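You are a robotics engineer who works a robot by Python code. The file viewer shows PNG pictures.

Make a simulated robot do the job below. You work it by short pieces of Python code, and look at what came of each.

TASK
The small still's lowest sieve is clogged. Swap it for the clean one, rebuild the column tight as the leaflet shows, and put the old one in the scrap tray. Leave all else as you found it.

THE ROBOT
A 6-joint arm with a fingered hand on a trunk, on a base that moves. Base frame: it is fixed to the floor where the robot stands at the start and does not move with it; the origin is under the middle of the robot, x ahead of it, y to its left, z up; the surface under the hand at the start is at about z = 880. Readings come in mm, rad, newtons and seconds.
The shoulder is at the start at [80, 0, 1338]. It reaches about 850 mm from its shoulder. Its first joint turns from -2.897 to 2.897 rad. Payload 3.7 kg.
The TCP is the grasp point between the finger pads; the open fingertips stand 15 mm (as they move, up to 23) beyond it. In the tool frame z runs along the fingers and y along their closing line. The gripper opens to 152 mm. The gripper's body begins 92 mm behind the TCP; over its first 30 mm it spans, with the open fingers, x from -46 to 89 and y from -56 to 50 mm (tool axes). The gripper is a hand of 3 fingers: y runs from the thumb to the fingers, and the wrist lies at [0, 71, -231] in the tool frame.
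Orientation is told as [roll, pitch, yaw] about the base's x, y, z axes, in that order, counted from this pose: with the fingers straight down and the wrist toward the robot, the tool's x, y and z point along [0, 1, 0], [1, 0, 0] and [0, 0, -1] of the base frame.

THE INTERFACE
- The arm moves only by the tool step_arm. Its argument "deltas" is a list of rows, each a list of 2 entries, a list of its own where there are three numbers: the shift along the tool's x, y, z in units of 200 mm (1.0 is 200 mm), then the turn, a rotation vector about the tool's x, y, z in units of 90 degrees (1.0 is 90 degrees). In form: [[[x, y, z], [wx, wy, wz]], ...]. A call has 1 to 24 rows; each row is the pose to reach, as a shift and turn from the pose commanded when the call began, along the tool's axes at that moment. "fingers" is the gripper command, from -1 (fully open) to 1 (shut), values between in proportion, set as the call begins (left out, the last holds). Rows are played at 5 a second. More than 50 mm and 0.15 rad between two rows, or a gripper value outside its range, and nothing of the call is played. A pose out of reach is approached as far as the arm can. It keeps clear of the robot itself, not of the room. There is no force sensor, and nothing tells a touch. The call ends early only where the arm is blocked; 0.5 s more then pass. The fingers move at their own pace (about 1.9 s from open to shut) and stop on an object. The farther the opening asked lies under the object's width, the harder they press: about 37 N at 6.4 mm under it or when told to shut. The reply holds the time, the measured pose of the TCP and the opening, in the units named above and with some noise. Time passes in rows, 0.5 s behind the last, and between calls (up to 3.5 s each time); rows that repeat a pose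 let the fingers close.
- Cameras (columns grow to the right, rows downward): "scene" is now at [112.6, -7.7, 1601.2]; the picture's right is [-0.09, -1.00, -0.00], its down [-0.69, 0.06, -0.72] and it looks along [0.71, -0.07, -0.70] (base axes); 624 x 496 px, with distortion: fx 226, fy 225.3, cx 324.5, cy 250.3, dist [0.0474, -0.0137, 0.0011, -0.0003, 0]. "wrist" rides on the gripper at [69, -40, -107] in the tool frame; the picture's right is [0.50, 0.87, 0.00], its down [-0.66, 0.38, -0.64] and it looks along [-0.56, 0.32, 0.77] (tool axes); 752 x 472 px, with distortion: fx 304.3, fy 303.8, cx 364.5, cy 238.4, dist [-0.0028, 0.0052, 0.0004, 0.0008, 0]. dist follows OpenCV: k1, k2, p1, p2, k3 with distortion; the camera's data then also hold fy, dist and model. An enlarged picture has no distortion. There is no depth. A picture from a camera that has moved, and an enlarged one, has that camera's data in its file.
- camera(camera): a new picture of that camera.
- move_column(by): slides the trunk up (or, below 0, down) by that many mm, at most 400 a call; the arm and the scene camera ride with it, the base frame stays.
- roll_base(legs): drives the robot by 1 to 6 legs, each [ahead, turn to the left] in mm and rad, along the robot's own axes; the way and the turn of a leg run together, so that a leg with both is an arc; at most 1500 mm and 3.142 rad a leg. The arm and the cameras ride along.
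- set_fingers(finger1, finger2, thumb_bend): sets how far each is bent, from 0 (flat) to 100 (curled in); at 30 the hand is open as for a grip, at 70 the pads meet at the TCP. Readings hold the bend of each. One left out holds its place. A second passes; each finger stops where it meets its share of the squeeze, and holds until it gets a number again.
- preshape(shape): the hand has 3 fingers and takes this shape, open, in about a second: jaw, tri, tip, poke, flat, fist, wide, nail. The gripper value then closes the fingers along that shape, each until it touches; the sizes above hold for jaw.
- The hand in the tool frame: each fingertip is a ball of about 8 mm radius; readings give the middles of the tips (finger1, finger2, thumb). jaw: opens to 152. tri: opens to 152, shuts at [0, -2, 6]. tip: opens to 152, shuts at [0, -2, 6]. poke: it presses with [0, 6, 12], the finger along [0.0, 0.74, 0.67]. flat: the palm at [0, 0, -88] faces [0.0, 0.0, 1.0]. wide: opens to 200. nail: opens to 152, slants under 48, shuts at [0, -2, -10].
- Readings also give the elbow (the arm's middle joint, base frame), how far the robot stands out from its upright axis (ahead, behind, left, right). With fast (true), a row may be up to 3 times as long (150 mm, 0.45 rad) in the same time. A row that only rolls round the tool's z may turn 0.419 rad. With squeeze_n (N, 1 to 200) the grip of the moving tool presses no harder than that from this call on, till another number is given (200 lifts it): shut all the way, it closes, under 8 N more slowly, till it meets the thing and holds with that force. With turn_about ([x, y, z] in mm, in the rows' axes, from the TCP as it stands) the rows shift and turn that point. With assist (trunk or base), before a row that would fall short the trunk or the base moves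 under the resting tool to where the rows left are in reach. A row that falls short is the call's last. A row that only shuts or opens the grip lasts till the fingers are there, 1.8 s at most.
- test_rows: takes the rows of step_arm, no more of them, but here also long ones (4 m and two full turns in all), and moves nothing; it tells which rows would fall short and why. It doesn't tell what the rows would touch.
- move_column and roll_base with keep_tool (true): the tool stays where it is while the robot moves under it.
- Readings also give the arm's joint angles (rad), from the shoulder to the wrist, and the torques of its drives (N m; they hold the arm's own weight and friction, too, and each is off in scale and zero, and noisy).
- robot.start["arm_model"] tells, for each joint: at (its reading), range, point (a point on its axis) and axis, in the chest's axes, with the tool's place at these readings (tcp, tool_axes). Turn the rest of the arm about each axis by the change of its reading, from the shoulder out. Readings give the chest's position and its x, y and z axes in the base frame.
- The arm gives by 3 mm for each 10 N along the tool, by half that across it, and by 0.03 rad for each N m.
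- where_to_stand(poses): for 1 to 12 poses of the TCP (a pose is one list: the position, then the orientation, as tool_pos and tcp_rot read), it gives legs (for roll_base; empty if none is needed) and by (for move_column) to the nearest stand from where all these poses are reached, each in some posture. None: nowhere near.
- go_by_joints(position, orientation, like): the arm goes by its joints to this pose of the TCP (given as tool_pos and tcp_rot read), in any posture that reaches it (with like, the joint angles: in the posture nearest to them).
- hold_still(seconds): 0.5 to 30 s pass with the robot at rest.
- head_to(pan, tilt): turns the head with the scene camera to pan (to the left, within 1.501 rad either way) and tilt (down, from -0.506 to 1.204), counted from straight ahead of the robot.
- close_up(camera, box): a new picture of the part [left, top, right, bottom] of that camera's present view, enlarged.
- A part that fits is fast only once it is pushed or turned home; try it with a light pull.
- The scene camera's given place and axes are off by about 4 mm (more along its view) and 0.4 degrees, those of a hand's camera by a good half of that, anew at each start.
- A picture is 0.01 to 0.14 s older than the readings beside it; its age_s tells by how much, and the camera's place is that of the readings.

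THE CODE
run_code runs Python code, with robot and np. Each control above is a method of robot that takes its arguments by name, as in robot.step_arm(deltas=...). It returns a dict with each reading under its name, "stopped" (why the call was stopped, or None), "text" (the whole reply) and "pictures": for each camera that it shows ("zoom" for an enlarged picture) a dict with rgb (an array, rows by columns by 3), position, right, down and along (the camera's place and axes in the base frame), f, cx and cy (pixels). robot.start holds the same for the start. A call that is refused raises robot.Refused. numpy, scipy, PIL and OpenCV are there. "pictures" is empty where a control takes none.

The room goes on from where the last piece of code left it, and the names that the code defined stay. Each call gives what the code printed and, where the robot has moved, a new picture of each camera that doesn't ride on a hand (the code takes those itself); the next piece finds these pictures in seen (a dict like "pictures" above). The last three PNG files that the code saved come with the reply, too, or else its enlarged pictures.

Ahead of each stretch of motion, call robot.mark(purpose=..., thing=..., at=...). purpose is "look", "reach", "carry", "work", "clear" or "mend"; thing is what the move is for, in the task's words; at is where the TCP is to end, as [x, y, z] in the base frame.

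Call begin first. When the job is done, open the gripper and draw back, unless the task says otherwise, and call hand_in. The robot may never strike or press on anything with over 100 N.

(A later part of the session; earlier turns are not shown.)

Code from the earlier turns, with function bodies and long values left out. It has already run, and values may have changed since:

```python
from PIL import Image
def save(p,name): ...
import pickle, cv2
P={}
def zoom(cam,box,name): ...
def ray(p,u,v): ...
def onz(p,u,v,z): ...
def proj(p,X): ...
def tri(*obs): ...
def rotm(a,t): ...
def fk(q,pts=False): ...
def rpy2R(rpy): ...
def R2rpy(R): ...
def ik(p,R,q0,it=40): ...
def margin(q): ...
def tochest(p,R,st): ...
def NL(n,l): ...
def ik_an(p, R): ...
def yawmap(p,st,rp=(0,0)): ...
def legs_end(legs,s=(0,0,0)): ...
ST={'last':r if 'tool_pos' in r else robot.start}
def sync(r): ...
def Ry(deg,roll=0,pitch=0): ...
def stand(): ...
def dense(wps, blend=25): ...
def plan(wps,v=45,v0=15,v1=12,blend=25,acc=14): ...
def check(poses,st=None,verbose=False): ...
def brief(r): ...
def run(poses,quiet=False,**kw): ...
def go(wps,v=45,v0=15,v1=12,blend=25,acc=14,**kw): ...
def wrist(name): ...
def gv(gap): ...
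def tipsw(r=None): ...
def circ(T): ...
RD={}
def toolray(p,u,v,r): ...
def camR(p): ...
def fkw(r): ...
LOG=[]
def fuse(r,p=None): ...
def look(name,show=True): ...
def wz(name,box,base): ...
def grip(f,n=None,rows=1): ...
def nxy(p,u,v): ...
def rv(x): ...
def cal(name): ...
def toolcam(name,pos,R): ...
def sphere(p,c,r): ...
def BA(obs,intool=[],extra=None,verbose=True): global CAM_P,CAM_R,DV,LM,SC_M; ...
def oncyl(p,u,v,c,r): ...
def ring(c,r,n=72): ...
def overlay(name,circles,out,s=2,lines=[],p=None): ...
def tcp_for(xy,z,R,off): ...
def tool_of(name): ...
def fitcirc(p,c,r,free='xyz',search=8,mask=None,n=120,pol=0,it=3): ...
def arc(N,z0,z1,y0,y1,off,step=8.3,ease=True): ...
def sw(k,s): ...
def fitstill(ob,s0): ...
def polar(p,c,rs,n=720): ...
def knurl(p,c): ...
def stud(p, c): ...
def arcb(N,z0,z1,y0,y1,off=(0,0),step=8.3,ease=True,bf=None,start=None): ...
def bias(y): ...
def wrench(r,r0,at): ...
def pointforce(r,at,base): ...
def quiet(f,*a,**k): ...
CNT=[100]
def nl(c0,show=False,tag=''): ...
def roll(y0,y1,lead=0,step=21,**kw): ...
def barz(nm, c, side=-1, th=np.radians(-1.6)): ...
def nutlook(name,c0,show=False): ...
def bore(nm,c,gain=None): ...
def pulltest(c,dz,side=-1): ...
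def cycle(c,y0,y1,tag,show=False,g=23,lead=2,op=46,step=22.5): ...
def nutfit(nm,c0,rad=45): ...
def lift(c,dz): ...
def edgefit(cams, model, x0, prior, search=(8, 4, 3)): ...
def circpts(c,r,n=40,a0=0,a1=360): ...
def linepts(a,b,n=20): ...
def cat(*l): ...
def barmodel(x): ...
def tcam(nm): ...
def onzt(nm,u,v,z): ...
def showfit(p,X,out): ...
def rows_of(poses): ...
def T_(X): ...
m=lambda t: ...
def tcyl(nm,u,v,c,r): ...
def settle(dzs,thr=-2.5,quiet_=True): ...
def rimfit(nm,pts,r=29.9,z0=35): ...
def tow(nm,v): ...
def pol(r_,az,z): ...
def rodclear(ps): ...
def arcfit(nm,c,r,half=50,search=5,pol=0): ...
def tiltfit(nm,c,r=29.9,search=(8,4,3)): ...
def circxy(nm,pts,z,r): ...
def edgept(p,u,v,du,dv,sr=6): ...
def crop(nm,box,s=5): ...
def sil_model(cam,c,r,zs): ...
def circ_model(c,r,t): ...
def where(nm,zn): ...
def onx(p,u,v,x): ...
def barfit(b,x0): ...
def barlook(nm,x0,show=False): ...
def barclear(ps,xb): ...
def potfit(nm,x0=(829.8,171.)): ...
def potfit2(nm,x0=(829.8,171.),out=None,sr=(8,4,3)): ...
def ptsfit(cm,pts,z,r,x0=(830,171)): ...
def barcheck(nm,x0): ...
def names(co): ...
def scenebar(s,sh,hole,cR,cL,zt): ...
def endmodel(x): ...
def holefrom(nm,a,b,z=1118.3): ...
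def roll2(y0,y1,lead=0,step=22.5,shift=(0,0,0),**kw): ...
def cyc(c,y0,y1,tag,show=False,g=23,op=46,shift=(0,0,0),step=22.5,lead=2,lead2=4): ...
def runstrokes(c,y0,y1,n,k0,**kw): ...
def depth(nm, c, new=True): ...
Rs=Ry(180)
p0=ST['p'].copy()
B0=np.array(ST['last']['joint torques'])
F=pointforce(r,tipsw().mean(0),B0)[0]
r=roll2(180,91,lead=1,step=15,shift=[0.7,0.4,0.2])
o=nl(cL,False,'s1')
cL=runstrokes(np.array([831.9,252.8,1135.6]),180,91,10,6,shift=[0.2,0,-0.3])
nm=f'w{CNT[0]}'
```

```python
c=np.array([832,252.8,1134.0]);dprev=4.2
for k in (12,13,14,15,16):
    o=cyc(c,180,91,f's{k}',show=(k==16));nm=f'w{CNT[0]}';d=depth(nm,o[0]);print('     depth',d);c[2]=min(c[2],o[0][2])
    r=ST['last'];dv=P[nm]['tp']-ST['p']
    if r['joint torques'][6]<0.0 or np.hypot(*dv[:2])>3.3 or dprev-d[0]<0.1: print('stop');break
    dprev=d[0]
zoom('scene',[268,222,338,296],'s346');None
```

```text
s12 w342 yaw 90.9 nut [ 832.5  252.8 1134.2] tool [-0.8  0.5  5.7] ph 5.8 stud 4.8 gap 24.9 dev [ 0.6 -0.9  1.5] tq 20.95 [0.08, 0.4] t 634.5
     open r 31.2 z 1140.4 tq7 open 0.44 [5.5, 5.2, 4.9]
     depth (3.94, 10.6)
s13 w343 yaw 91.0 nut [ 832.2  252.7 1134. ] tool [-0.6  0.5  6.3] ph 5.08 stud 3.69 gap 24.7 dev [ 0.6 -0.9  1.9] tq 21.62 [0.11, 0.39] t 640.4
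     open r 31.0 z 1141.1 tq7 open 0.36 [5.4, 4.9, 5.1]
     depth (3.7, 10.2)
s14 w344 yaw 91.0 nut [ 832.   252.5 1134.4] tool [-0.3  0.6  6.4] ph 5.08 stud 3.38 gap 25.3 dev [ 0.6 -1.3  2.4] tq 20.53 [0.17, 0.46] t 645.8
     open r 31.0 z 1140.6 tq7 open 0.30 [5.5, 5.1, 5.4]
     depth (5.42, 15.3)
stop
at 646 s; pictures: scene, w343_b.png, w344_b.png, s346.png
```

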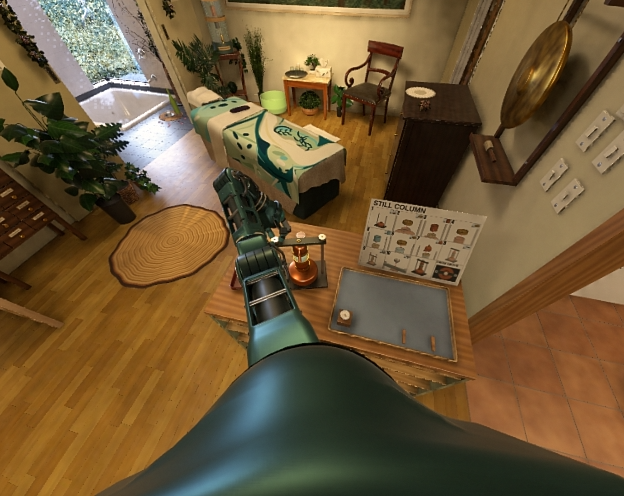

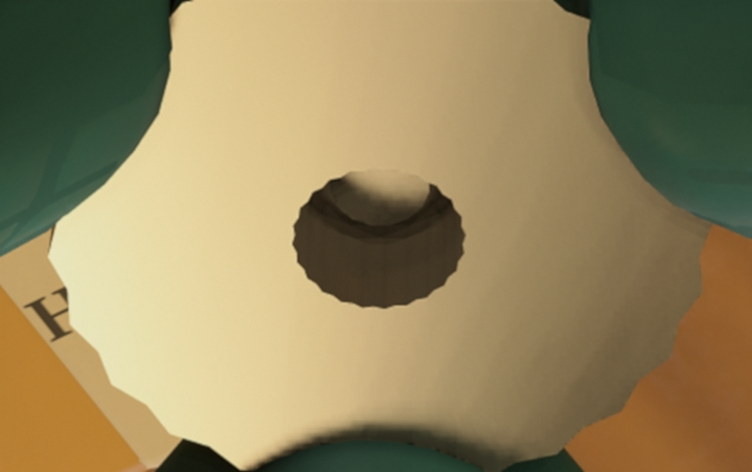

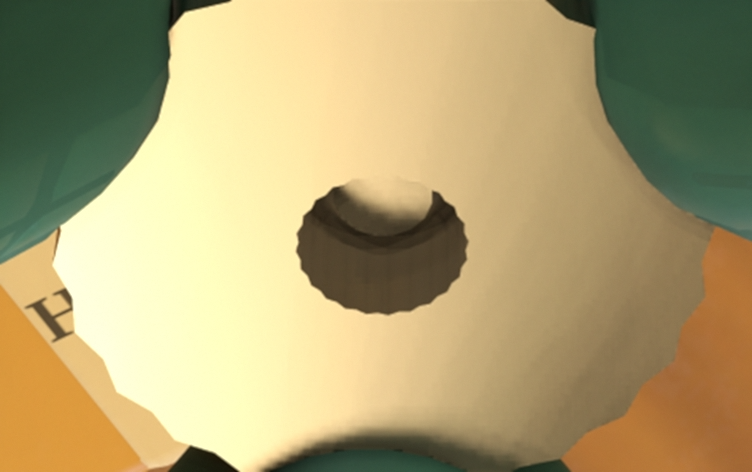

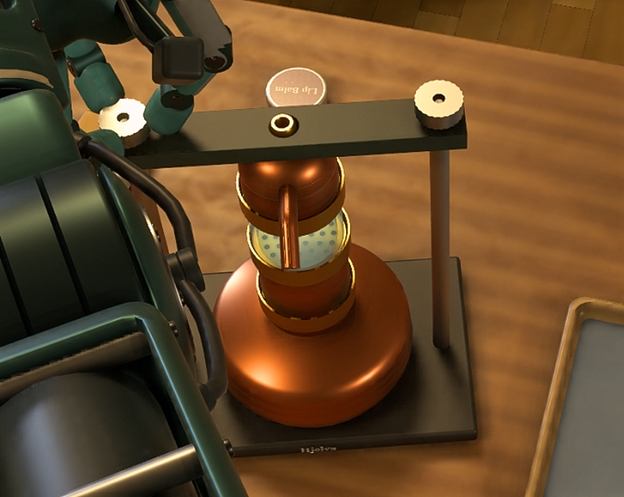

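```python
def depth(nm,c,new=True,dmax=4.4):
    if new:
        u,v=proj(cal(nm),c)[0];wz(nm+'_b',[int(u-31),int(v-20),int(u+31),int(v+20)],nm)
    p=cal(nm+'_b');s=p['f']/1200
    b=fitcirc(p,c,3.28,'xy',search=6*s,pol=1)[0]
    o_=p['position'];az=np.degrees(np.arctan2(c[1]-o_[1],c[0]-o_[0]));g=cv2.GaussianBlur(np.log(p['rgb'].astype(np.float32).mean(2)+5),(0,0),0.5*s)
    t=np.linspace(az-50,az+50,25);ds=np.arange(1.0,dmax,0.01)
    V=np.array([cv2.remap(g,*[a[None].astype(np.float32) for a in proj(p,circ_model([b[0],b[1],c[2]-d],2.0,t)[0]).T],cv2.INTER_LINEAR)[0].mean() for d in ds])
    d=V[16:]-V[:-16];return round(float(ds[8:-8][d.argmax()]),2),round(float(d.max()),2)
print(depth('w344',np.array([832,252.5,1134.4]),False),depth('w343',np.array([832.2,252.7,1134.]),False),depth('w325',np.array([828.8,88.7,1132.9]),False),depth('w324',np.array([827.9,88.9,1133.8]),False))
dprev=3.42
for k in (15,16,17):
    o=cyc(c,180,91,f's{k}',show=False);nm=f'w{CNT[0]}';d=depth(nm,o[0]);print('     depth',d);c[2]=min(c[2],o[0][2])
    r=ST['last'];dv=P[nm]['tp']-ST['p']
    if r['joint torques'][6]<0.0 or np.hypot(*dv[:2])>3.3 or dprev-d[0]<0.15: print('stop');break
    dprev=d[0]
save(P[nm+'_z'],'a.png');zoom('scene',[268,222,338,296],'s347');None
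```

```text
(3.44, 0.23) (3.69, 0.22) (2.88, 0.43) (3.05, 0.42)
s15 w345 yaw 90.8 nut [ 831.9  252.8 1133.7] tool [-0.3  0.1  7.3] ph 9.59 stud 3.34 gap 23.5 dev [ 0.6 -0.5  2.6] tq 19.77 [0.06, 0.41] t 651.2
     open r 31.0 z 1139.5 tq7 open 0.35 [5.5, 6.0, 6.4]
     depth (3.42, 0.23)
stop
at 651 s; pictures: scene, w345_b.png, a.png, s347.png
```

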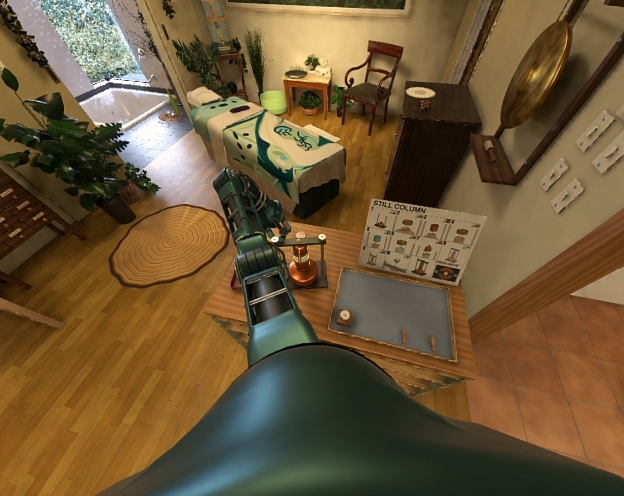

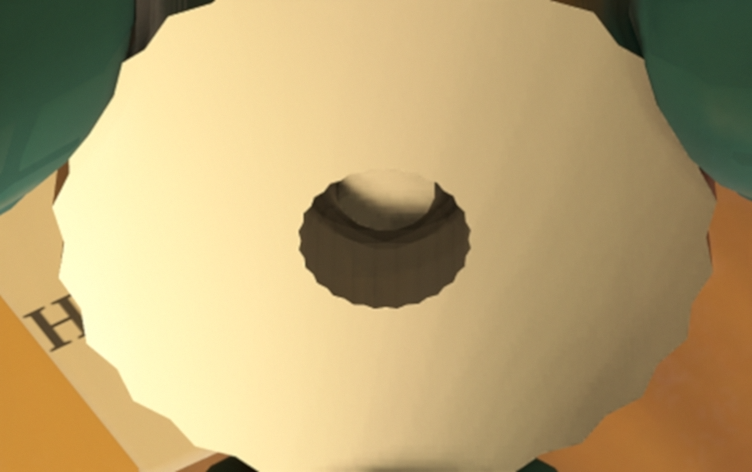

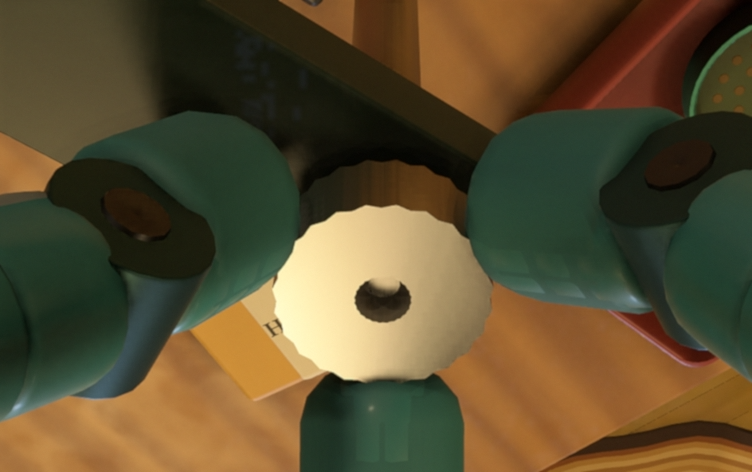

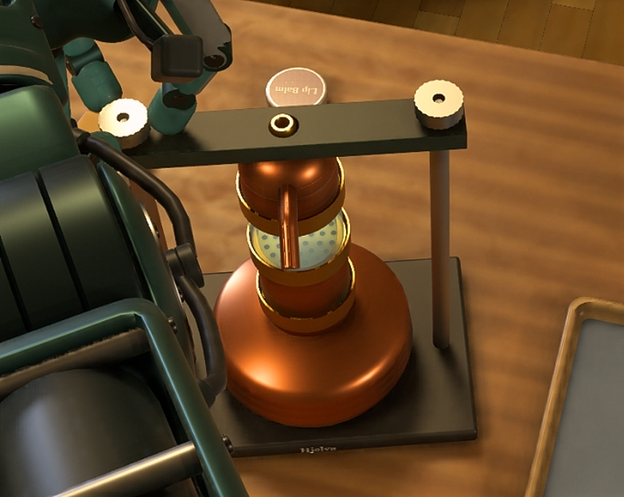

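```python
r=roll2(91,180,lead=2,fingers=gv(46),shift=[0.1,0.3,-0.8]);print('open z',fuse(r)[0].round(1),r['joint torques'])
B0=np.array(r['joint torques'])
r=roll2(180,150,lead=4,fingers=gv(20.5),step=10,squeeze_n=30)
o=nl(np.array([831.9,252.8,1133.6]),True,'firm');nm=f'w{CNT[0]}';print(depth(nm,o[0]),r['fingertips'],r['joint torques'])
```

```text
open z [ 831.6  252.9 1139.2] [0.81, 17.3, 1.24, 4.04, -0.07, 0.71, 0.26]
firm w346 yaw 150.3 nut [ 831.5  253.9 1133.4] tool [-0.1  1.3  5.2] ph 11.5 stud 3.39 gap 22.9 dev [ 1.5 -0.3  1. ] tq 21.38 [1.27, 0.63] t 656.4
(3.36, 0.23) [[15.4, 9.9, 4.3], [-16.0, 9.6, 4.6], [0.4, -16.8, 5.3]] [0.16, 21.38, 1.45, 6.66, -0.44, 1.27, 0.63]
at 656 s; pictures: scene, w346_z.png, w346_b.png
```

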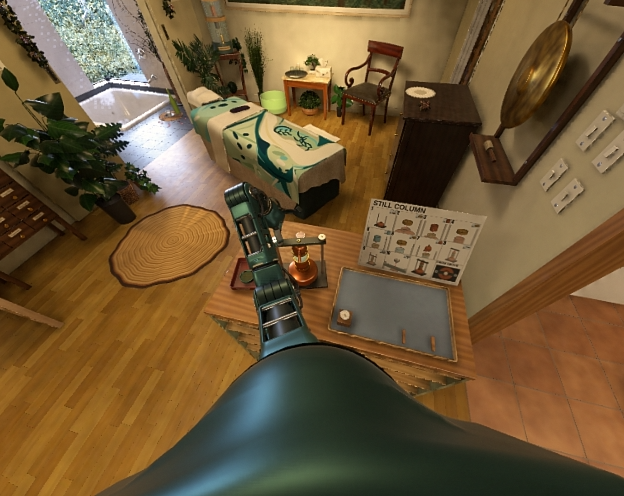

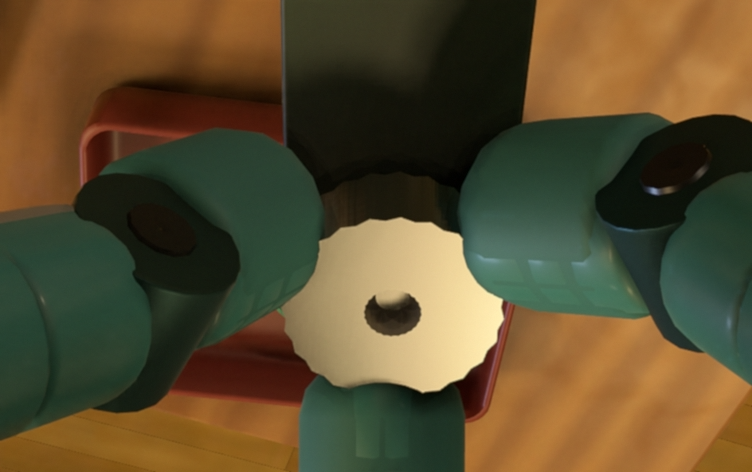

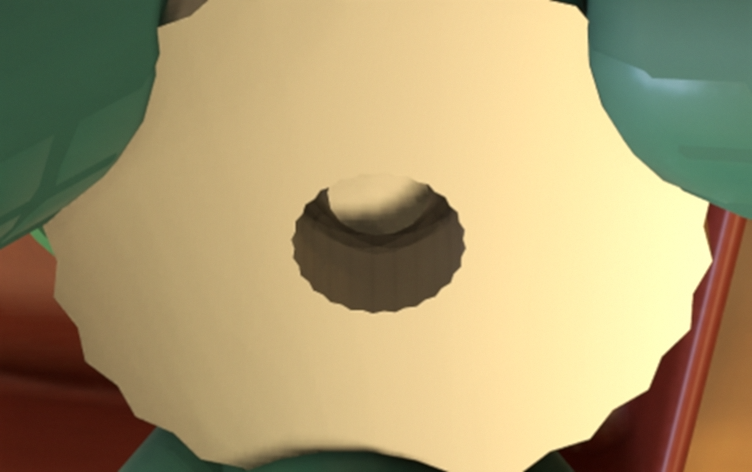

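```python
r=roll2(150,91,step=10)
o=nl(np.array([831.9,252.8,1133.5]),True,'firm');nm=f'w{CNT[0]}';print(depth(nm,o[0]),r['fingertips'],r['joint torques'])
zoom('scene',[268,222,338,296],'s348');None
```

```text
firm w347 yaw 91.0 nut [ 832.7  253.4 1133.6] tool [-0.5  1.2  5.6] ph 12.82 stud 4.45 gap 22.7 dev [ 1.1 -1.3  1.5] tq 22.68 [-0.02, 0.29] t 658.1
(3.19, 0.27) [[15.8, 8.4, 5.1], [-16.0, 9.6, 4.6], [-0.2, -16.9, 6.7]] [0.06, 22.68, 0.61, 5.31, -0.71, -0.02, 0.29]
at 658 s; pictures: scene, w347_z.png, w347_b.png, s348.png
```

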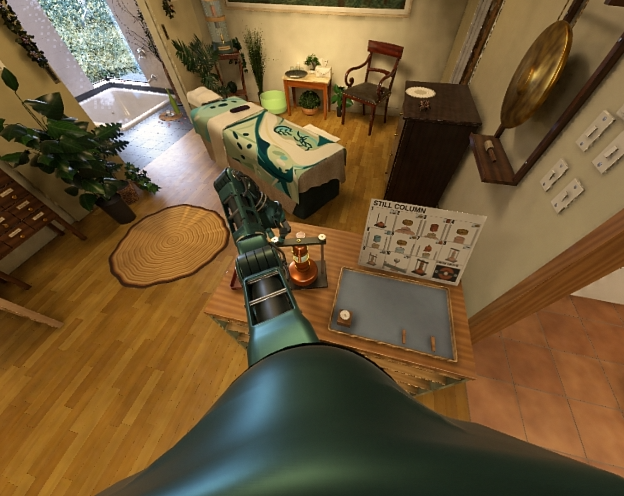

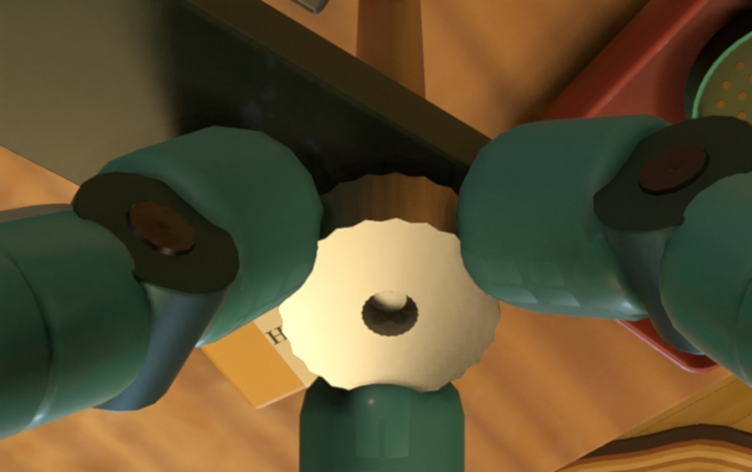

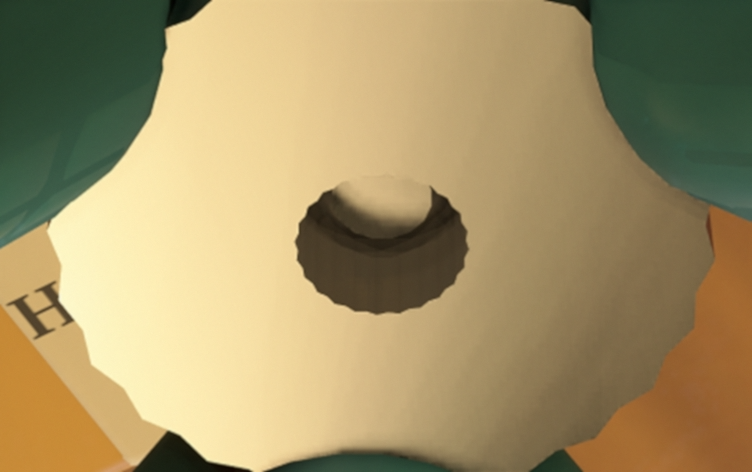

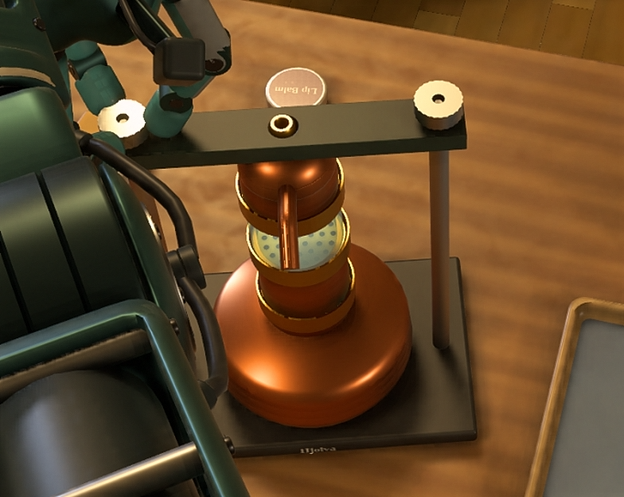

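```python
zoom('scene',[355,195,492,290],'s_leaf');zoom('scene',[358,240,425,280],'s_leaf2');zoom('scene',[405,250,470,290],'s_leaf3');None
```

```text
at 658 s; pictures: s_leaf.png, s_leaf2.png, s_leaf3.png
```

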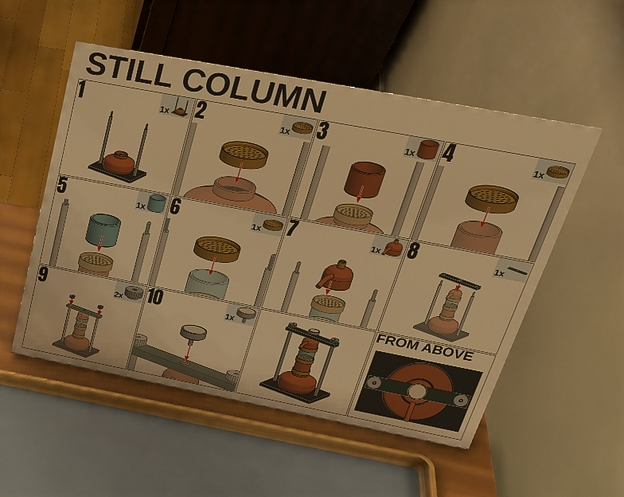

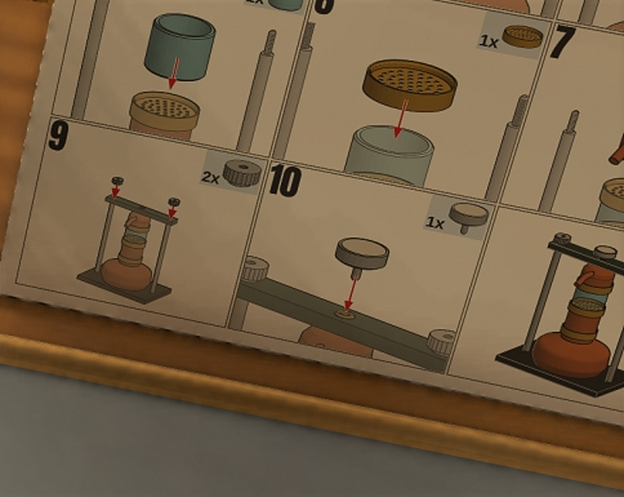

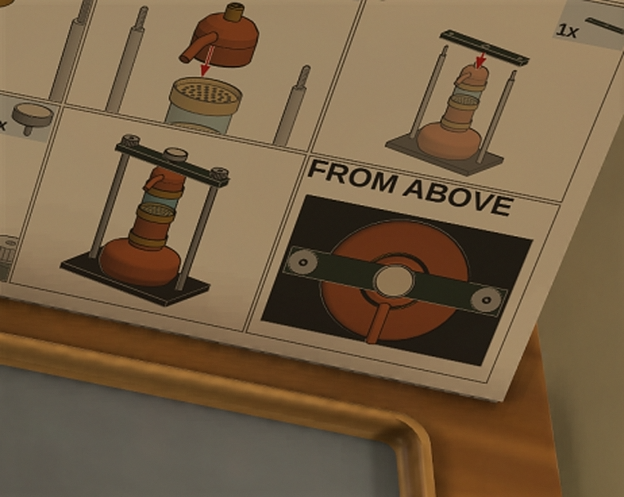

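```python
r=roll2(91,180,lead=2,fingers=gv(46));print('open z',fuse(r)[0].round(1),r['joint torques'],circ(np.array(r['fingertips']))[1])
r=roll2(180,91,lead=4,fingers=gv(20.5),step=15)
o=nl(np.array([831.9,252.8,1133.3]),True,'firm');nm=f'w{CNT[0]}';print(depth(nm,o[0]),r['fingertips'],r['joint torques'])
zoom('scene',[268,222,338,296],'s349');None
```

```text
open z [ 830.6  251.6 1139.7] [1.59, 17.34, 1.12, 5.12, -0.16, 0.56, 0.34] 30.524565296441562
firm w348 yaw 90.9 nut [ 832.6  252.8 1133.5] tool [-1.  -0.1  5.2] ph 0.55 stud 2.94 gap 28.0 dev [ 0.5 -0.6  1.1] tq 21.57 [0.38, 0.65] t 665.0
(2.96, 0.31) [[15.4, 8.7, 4.0], [-15.4, 8.8, 4.6], [-0.1, -17.7, 4.6]] [1.82, 21.57, 1.53, 5.28, -1.32, 0.38, 0.65]
at 665 s; pictures: scene, w348_z.png, w348_b.png, s349.png
```

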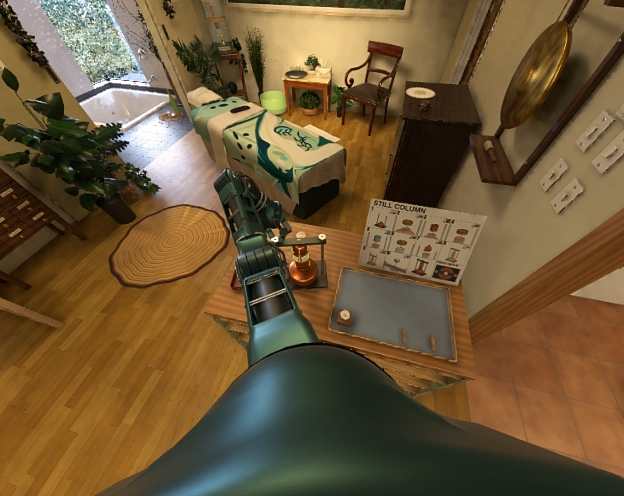

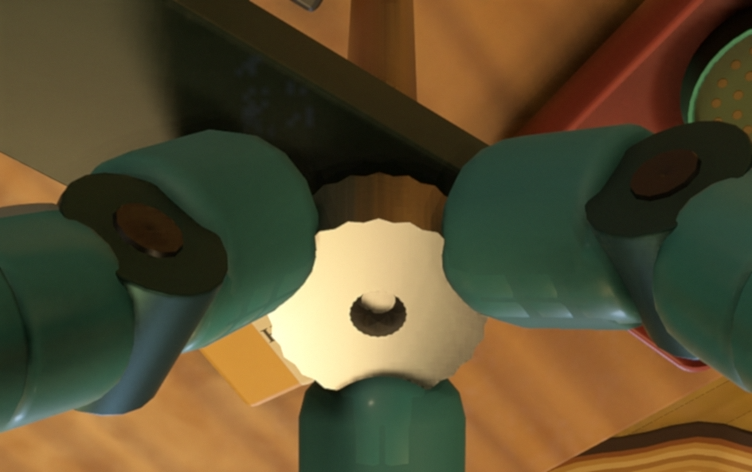

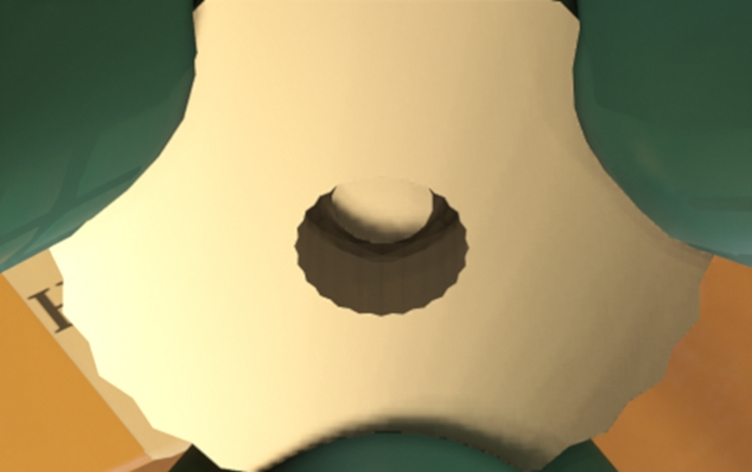

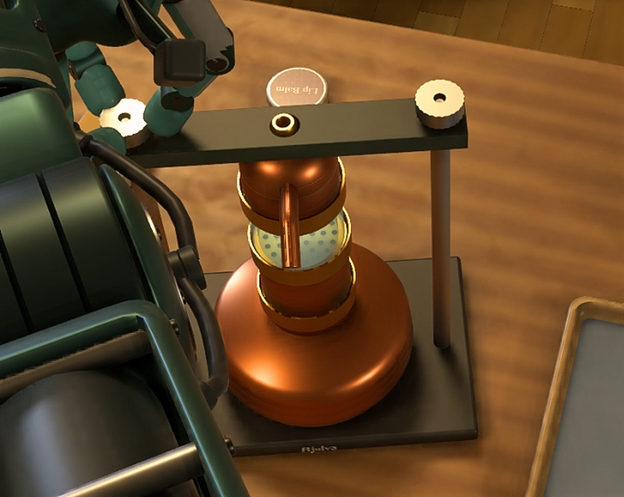

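```python
r=roll2(91,180,lead=2,fingers=gv(46));print('open z',fuse(r)[0].round(1),r['joint torques'],circ(np.array(r['fingertips']))[1])
r=roll2(180,140,lead=4,fingers=gv(20.5),step=13.4)
o=nl(np.array([831.9,252.8,1133.1]),True,'firm');nm=f'w{CNT[0]}';print(depth(nm,o[0]),r['fingertips'],r['joint torques'])
zoom('scene',[268,222,338,296],'s350');None
```

```text
open z [ 832.2  252.9 1139.9] [1.38, 17.03, 0.98, 5.24, -0.17, 0.54, 0.36] 30.402268604236497
firm w349 yaw 140.0 nut [ 831.6  253.7 1132.7] tool [-0.4  0.5  5.5] ph 6.94 stud 2.83 gap 28.0 dev [ 0.6 -0.4  0.7] tq 20.24 [1.28, 0.62] t 670.3
(2.89, 0.32) [[14.9, 8.6, 3.5], [-14.7, 9.0, 3.6], [0.7, -16.5, 4.3]] [1.61, 20.24, 1.14, 5.76, -0.56, 1.28, 0.62]
at 670 s; pictures: scene, w349_z.png, w349_b.png, s350.png
```

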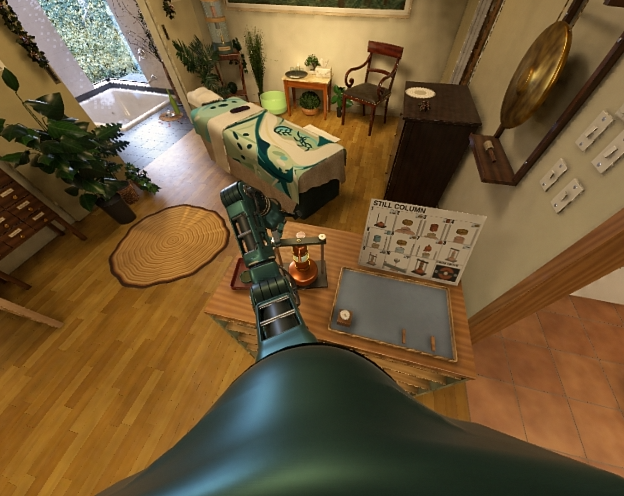

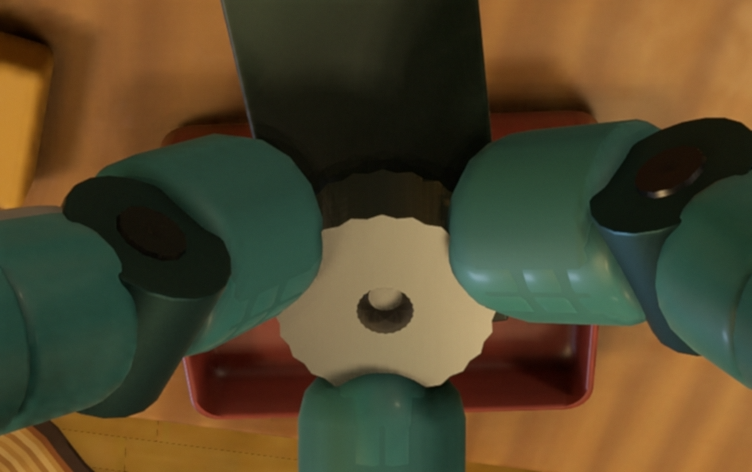

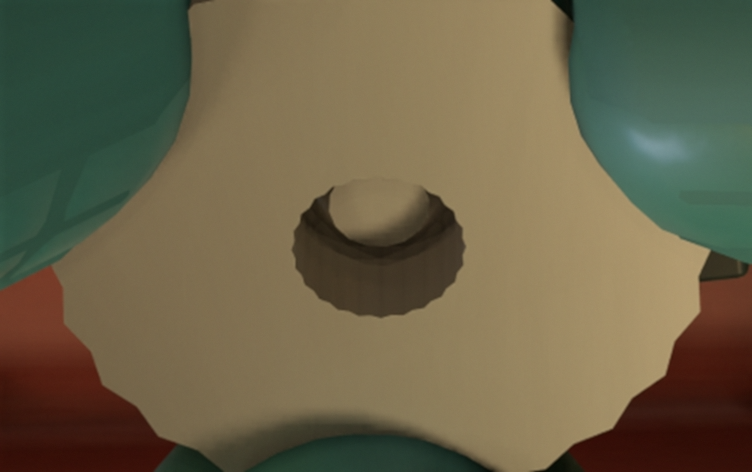

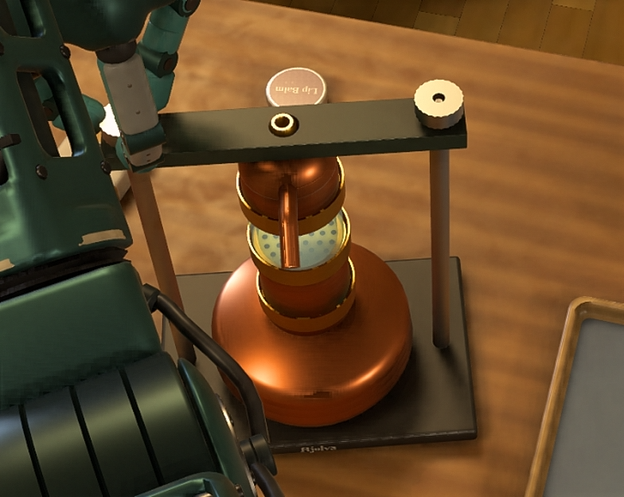

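```python
r=roll2(140,91,step=12.3)
o=nl(np.array([831.9,252.8,1133.0]),True,'firm');nm=f'w{CNT[0]}';print(depth(nm,o[0]),r['fingertips'],r['joint torques'])
zoom('scene',[268,222,338,296],'s351');None
```

```text
firm w350 yaw 91.5 nut [ 832.3  253.1 1132.5] tool [-0.6  0.4  5.8] ph 5.71 stud 2.83 gap 28.0 dev [ 0.6 -0.8  0.7] tq 22.04 [0.22, 0.83] t 672.0
(2.84, 0.33) [[14.9, 8.6, 3.5], [-14.7, 9.0, 3.6], [-0.2, -18.0, 4.9]] [-0.17, 22.04, 1.33, 4.93, -0.51, 0.22, 0.83]
at 672 s; pictures: scene, w350_z.png, w350_b.png, s351.png
```

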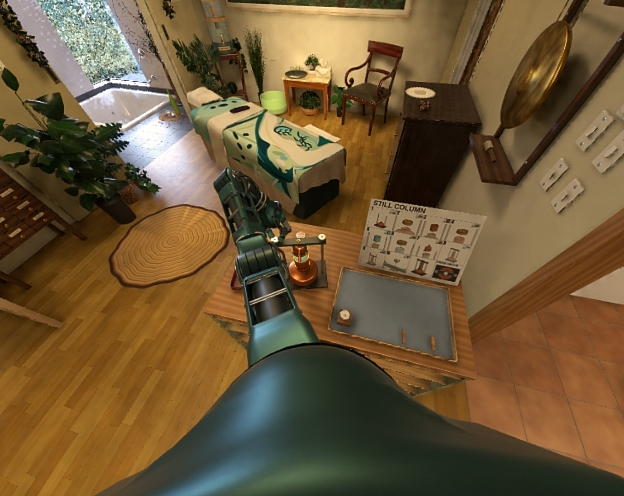

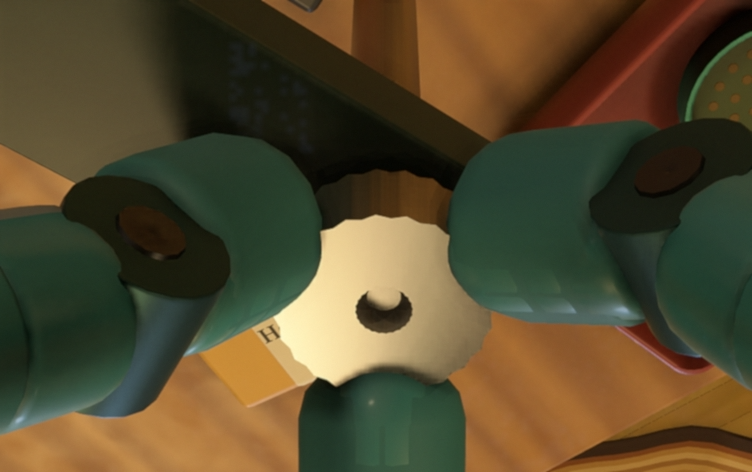

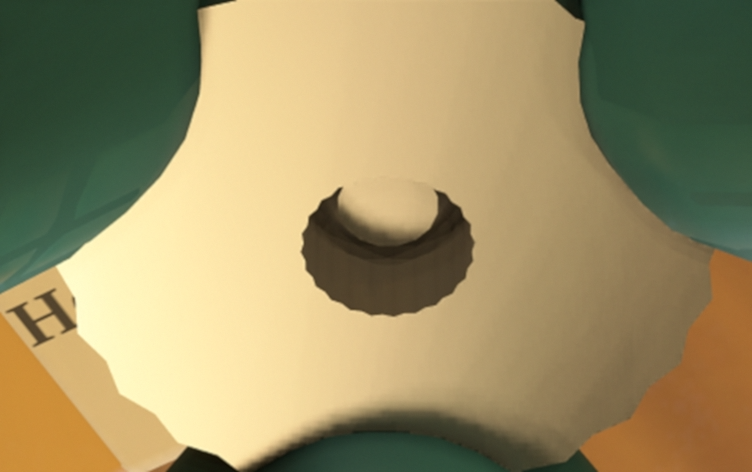

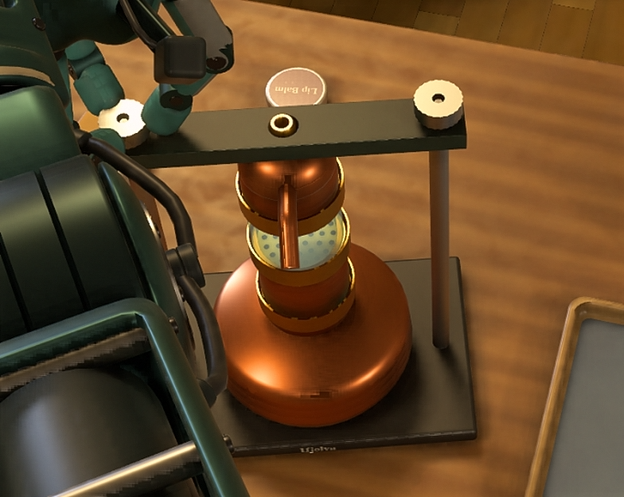

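```python
p0=ST['p'].copy();Rs=Ry(161.5)
wps=[((p0[0],p0[1],1159),Ry(100)),((826.3,89.6,1159),Ry(158)),((826.3,89.5,1137.6),Rs)]
ps=plan(wps,v=40,v0=12,v1=5,blend=12,acc=9);print(len(ps),check(ps))
for p_,R_ in ps: print(p_.round(0),round(np.degrees(R2rpy(R_))[2],1),check([(p_,R_)]))
assert check(ps)>0.01
robot.mark(purpose='reach',thing='right nut',at=[827,89,1139])
r=run([(p0,ST['R'])]*2+ps,fingers=gv(48))
o=nl(np.array([827.4,89,1133]),True,'open');nm=f'w{CNT[0]}';print(depth(nm,o[0]),r['joint torques'])
```

```text
14 0.025
[ 831.  254. 1142.] 93.0 0.025
[ 831.  254. 1151.] 96.6 0.03
[ 831.  249. 1159.] 101.7 0.048
[ 830.  230. 1159.] 108.3 0.094
[ 830.  211. 1159.] 115.1 0.144
[ 829.  192. 1159.] 121.9 0.195
[ 829.  172. 1159.] 128.7 0.244
[ 828.  153. 1159.] 135.5 0.289
[ 828.  134. 1159.] 142.3 0.329
[ 827.  115. 1159.] 149.1 0.272
[ 827.   99. 1159.] 154.6 0.167
[ 826.   90. 1155.] 158.5 0.097
[ 826.   90. 1142.] 160.7 0.067
[ 826.   90. 1138.] 161.5 0.057
t 676.7 stopped None pos [828.1, 87.7, 1140.3] rot [  0.17   0.   161.4 ] gap 48.3 bend [58.0, 57.0, 57.0] 
  tips [[28.3, 15.8, 6.6], [-28.2, 16.4, 5.6], [0.1, -32.5, 5.8]] 
  q [0.082, 0.689, 0.0, 1.539, -0.162, -1.545, -2.946] tq [1.16, 16.63, 1.33, 5.23, -0.19, 0.52, 0.39] chest [209.7, 145.5, 1478.9]
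open w351 yaw 161.4 nut [ 828.    89.  1133.9] tool [-0.6  0.8  6.4] ph 14.56 stud 2.91 gap 48.3 dev [ 2.2 -1.4  2.7] tq 16.63 [0.52, 0.39] t 676.7
(2.94, 0.37) [1.16, 16.63, 1.33, 5.23, -0.19, 0.52, 0.39]
at 677 s; pictures: scene, w351_z.png, w351_b.png
```

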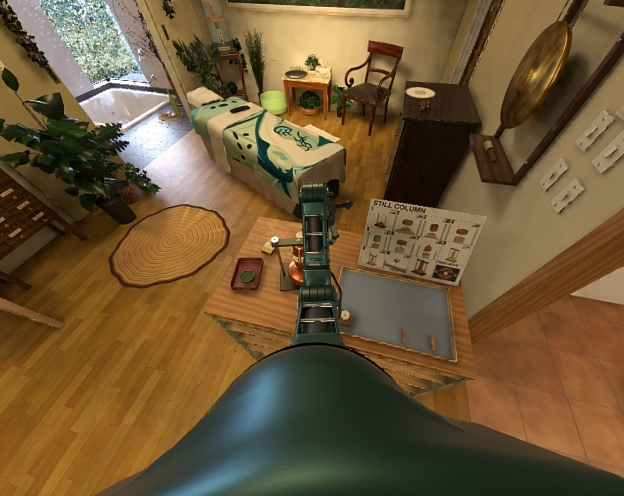

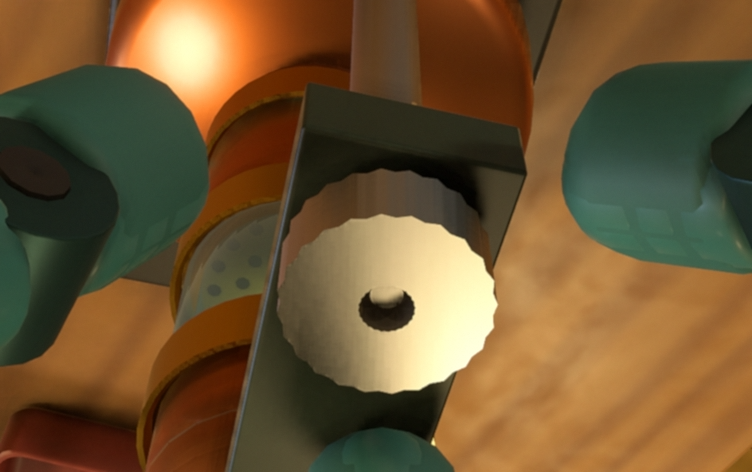

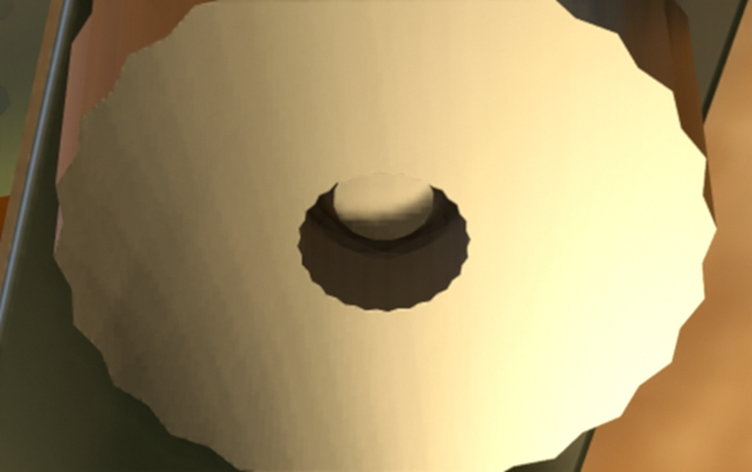

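```python
robot.mark(purpose='work',thing='right nut',at=[827,89,1139])
r=roll2(161.5,105,lead=4,fingers=gv(20.5),step=11.3,shift=[-0.3,0.5,-0.6])
o=nl(np.array([827.6,89,1133.2]),True,'firm');nm=f'w{CNT[0]}';print(depth(nm,o[0]),r['fingertips'],r['joint torques'])
zoom('scene',[268,222,338,296],'s352');None
```

```text
firm w352 yaw 105.4 nut [ 827.9   89.2 1132.7] tool [-0.4  0.   6.2] ph 7.63 stud 2.79 gap 23.3 dev [ 1.5 -0.9  1.9] tq 18.87 [-0.24, 0.39] t 679.8
(2.82, 0.5) [[15.1, 8.7, 5.2], [-15.8, 8.7, 5.3], [-0.3, -17.8, 4.9]] [1.73, 18.87, 1.3, 4.71, -0.89, -0.24, 0.39]
at 680 s; pictures: scene, w352_z.png, w352_b.png, s352.png
```

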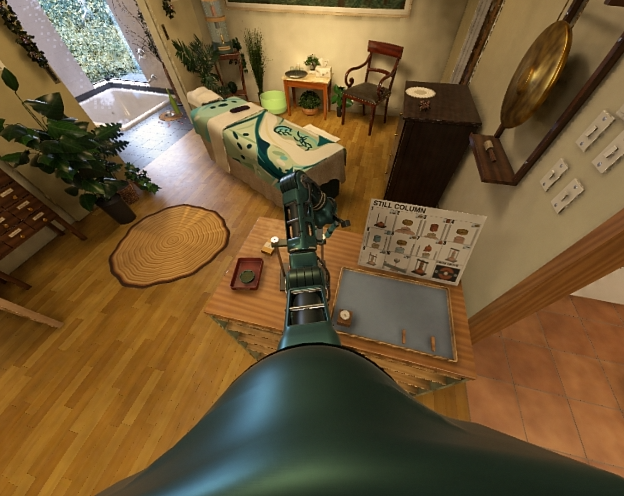

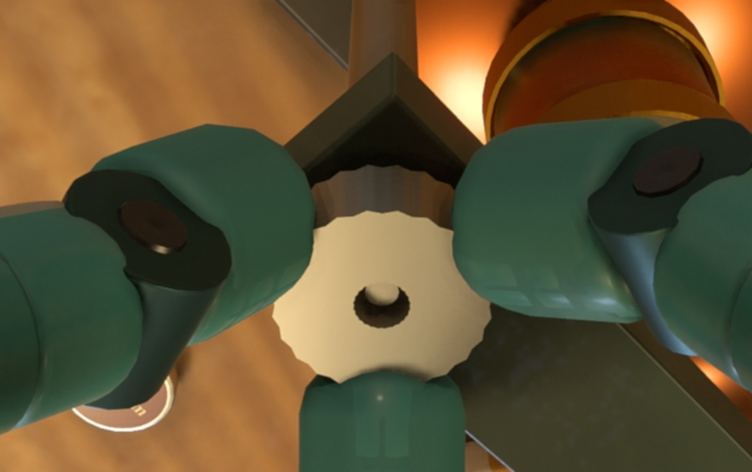

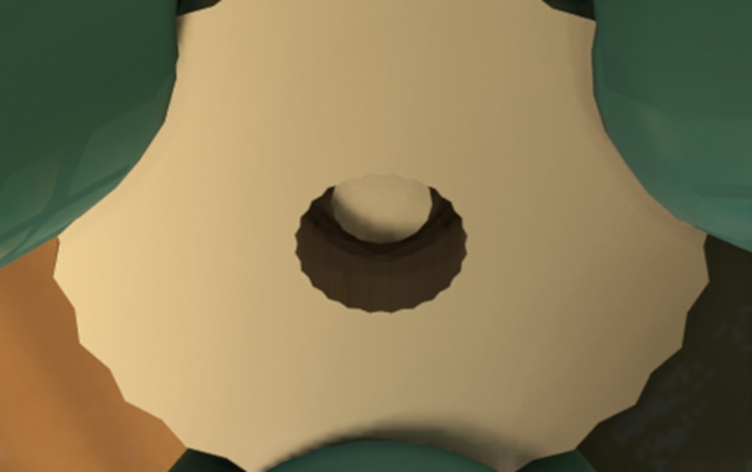

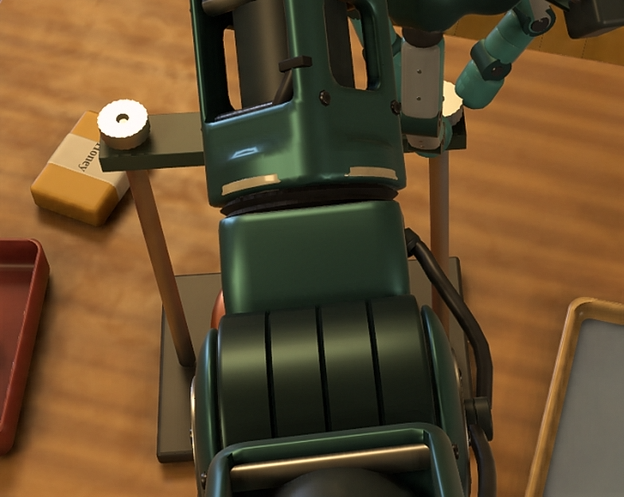

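```python
r=roll2(105,80,step=8.4)
o=nl(np.array([827.6,89,1133.0]),True,'firm');nm=f'w{CNT[0]}';print(depth(nm,o[0]),r['fingertips'],r['joint torques'])
```

```text
firm w353 yaw 80.4 nut [ 827.9   89.2 1133.3] tool [-0.2 -0.1  6.1] ph 0.26 stud 2.77 gap 23.3 dev [ 1.7 -0.7  2.4] tq 19.44 [-0.18, 0.52] t 680.7
(2.8, 0.46) [[15.1, 8.7, 5.2], [-15.8, 8.7, 5.3], [-0.3, -17.8, 4.9]] [1.34, 19.44, 0.97, 4.81, -0.48, -0.18, 0.52]
at 681 s; pictures: scene, w353_z.png, w353_b.png
```

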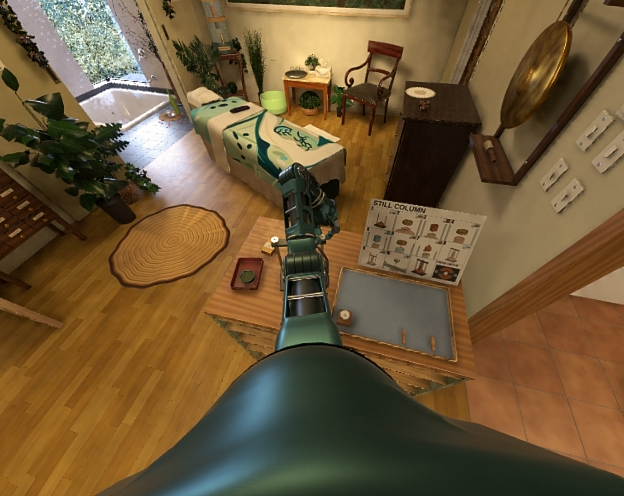

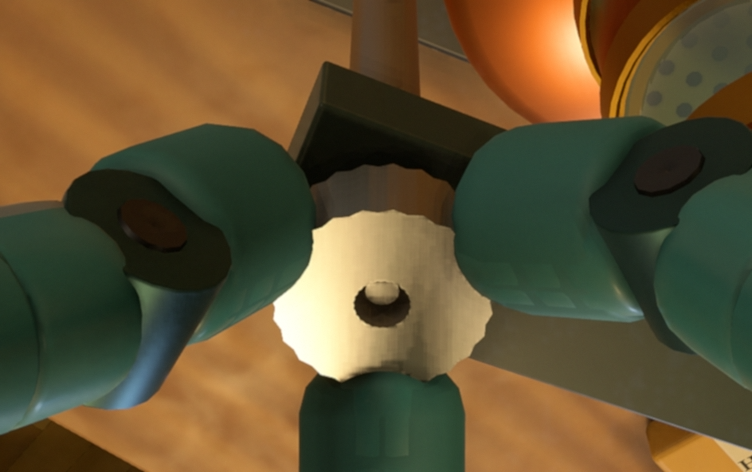

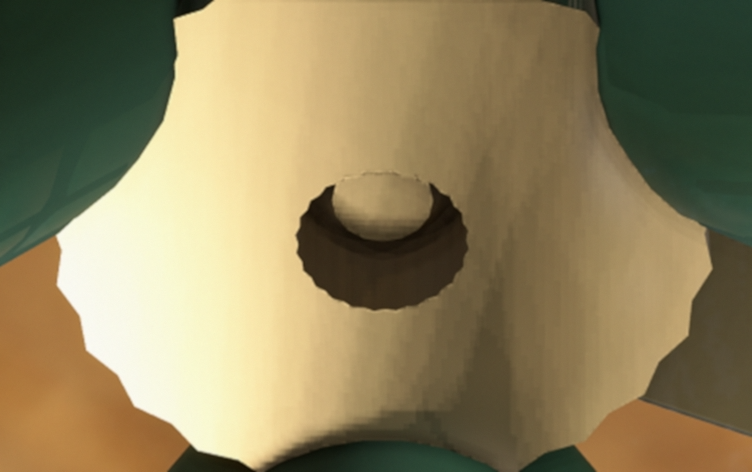

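```python
for nm in LOG[:10]:
    p=P[nm];print(nm,p['tp'].round(1),p['cmd'][0].round(1),round(np.degrees(R2rpy(p['tR']))[2],1),RD[nm]['finger_gap'],RD[nm]['t'],[k for k in P if k.startswith(nm+'_')])
ks=[k for k in ('w3','w4','w5','w6','w7','w8','w9') if k in P]
ims=[Image.fromarray(P[k]['rgb']).crop((240,110,500,330)).resize((520,440)) for k in ks]
o_=Image.new('RGB',(520*4,880));[o_.paste(i,(520*(k%4),440*(k//4))) for k,i in enumerate(ims)];o_.save('a.png')
zoom('scene',[330,300,360,332],'s_th');None
```

```text
w3 [ 830.5  174.2 1138.3] [ 831.5  171.5 1140.5] 124.9 56.8 18.3 []
w4 [ 830.6  174.1 1138. ] [ 831.5  171.5 1140.5] 124.9 32.0 19.9 ['w4_z']
w5 [ 831.8  175.2 1191.7] [ 831.   174.3 1192. ] 124.9 32.5 21.4 ['w5_z', 'w5_a', 'w5_b', 'w5_c']
w6 [612.6  29.4 978.9] [613.1  30.4 982. ] 125.2 32.0 24.0 ['w6_z']
w7 [615.6  30.8 941.4] [613.6  30.1 940. ] 125.3 31.8 25.5 ['w7_z']
w8 [615.5  30.  936.2] [613.6  30.8 935.6] 125.2 32.4 26.4 []
w9 [615.   30.5 935.4] [613.6  30.8 935.6] 125.2 52.7 27.7 []
w10 [ 832.6   89.6 1154.3] [ 832.   89. 1152.] 82.4 43.4 31.1 ['w10_z']
w11 [ 830.9   86.  1135.3] [ 831.5   88.3 1133. ] 82.6 22.9 33.8 ['w11_z']
w12 [ 837.7   92.  1138.9] [ 833.8   86.8 1133.5] 159.3 20.7 36.4 ['w12_z']
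at 681 s; pictures: s_th.png
```

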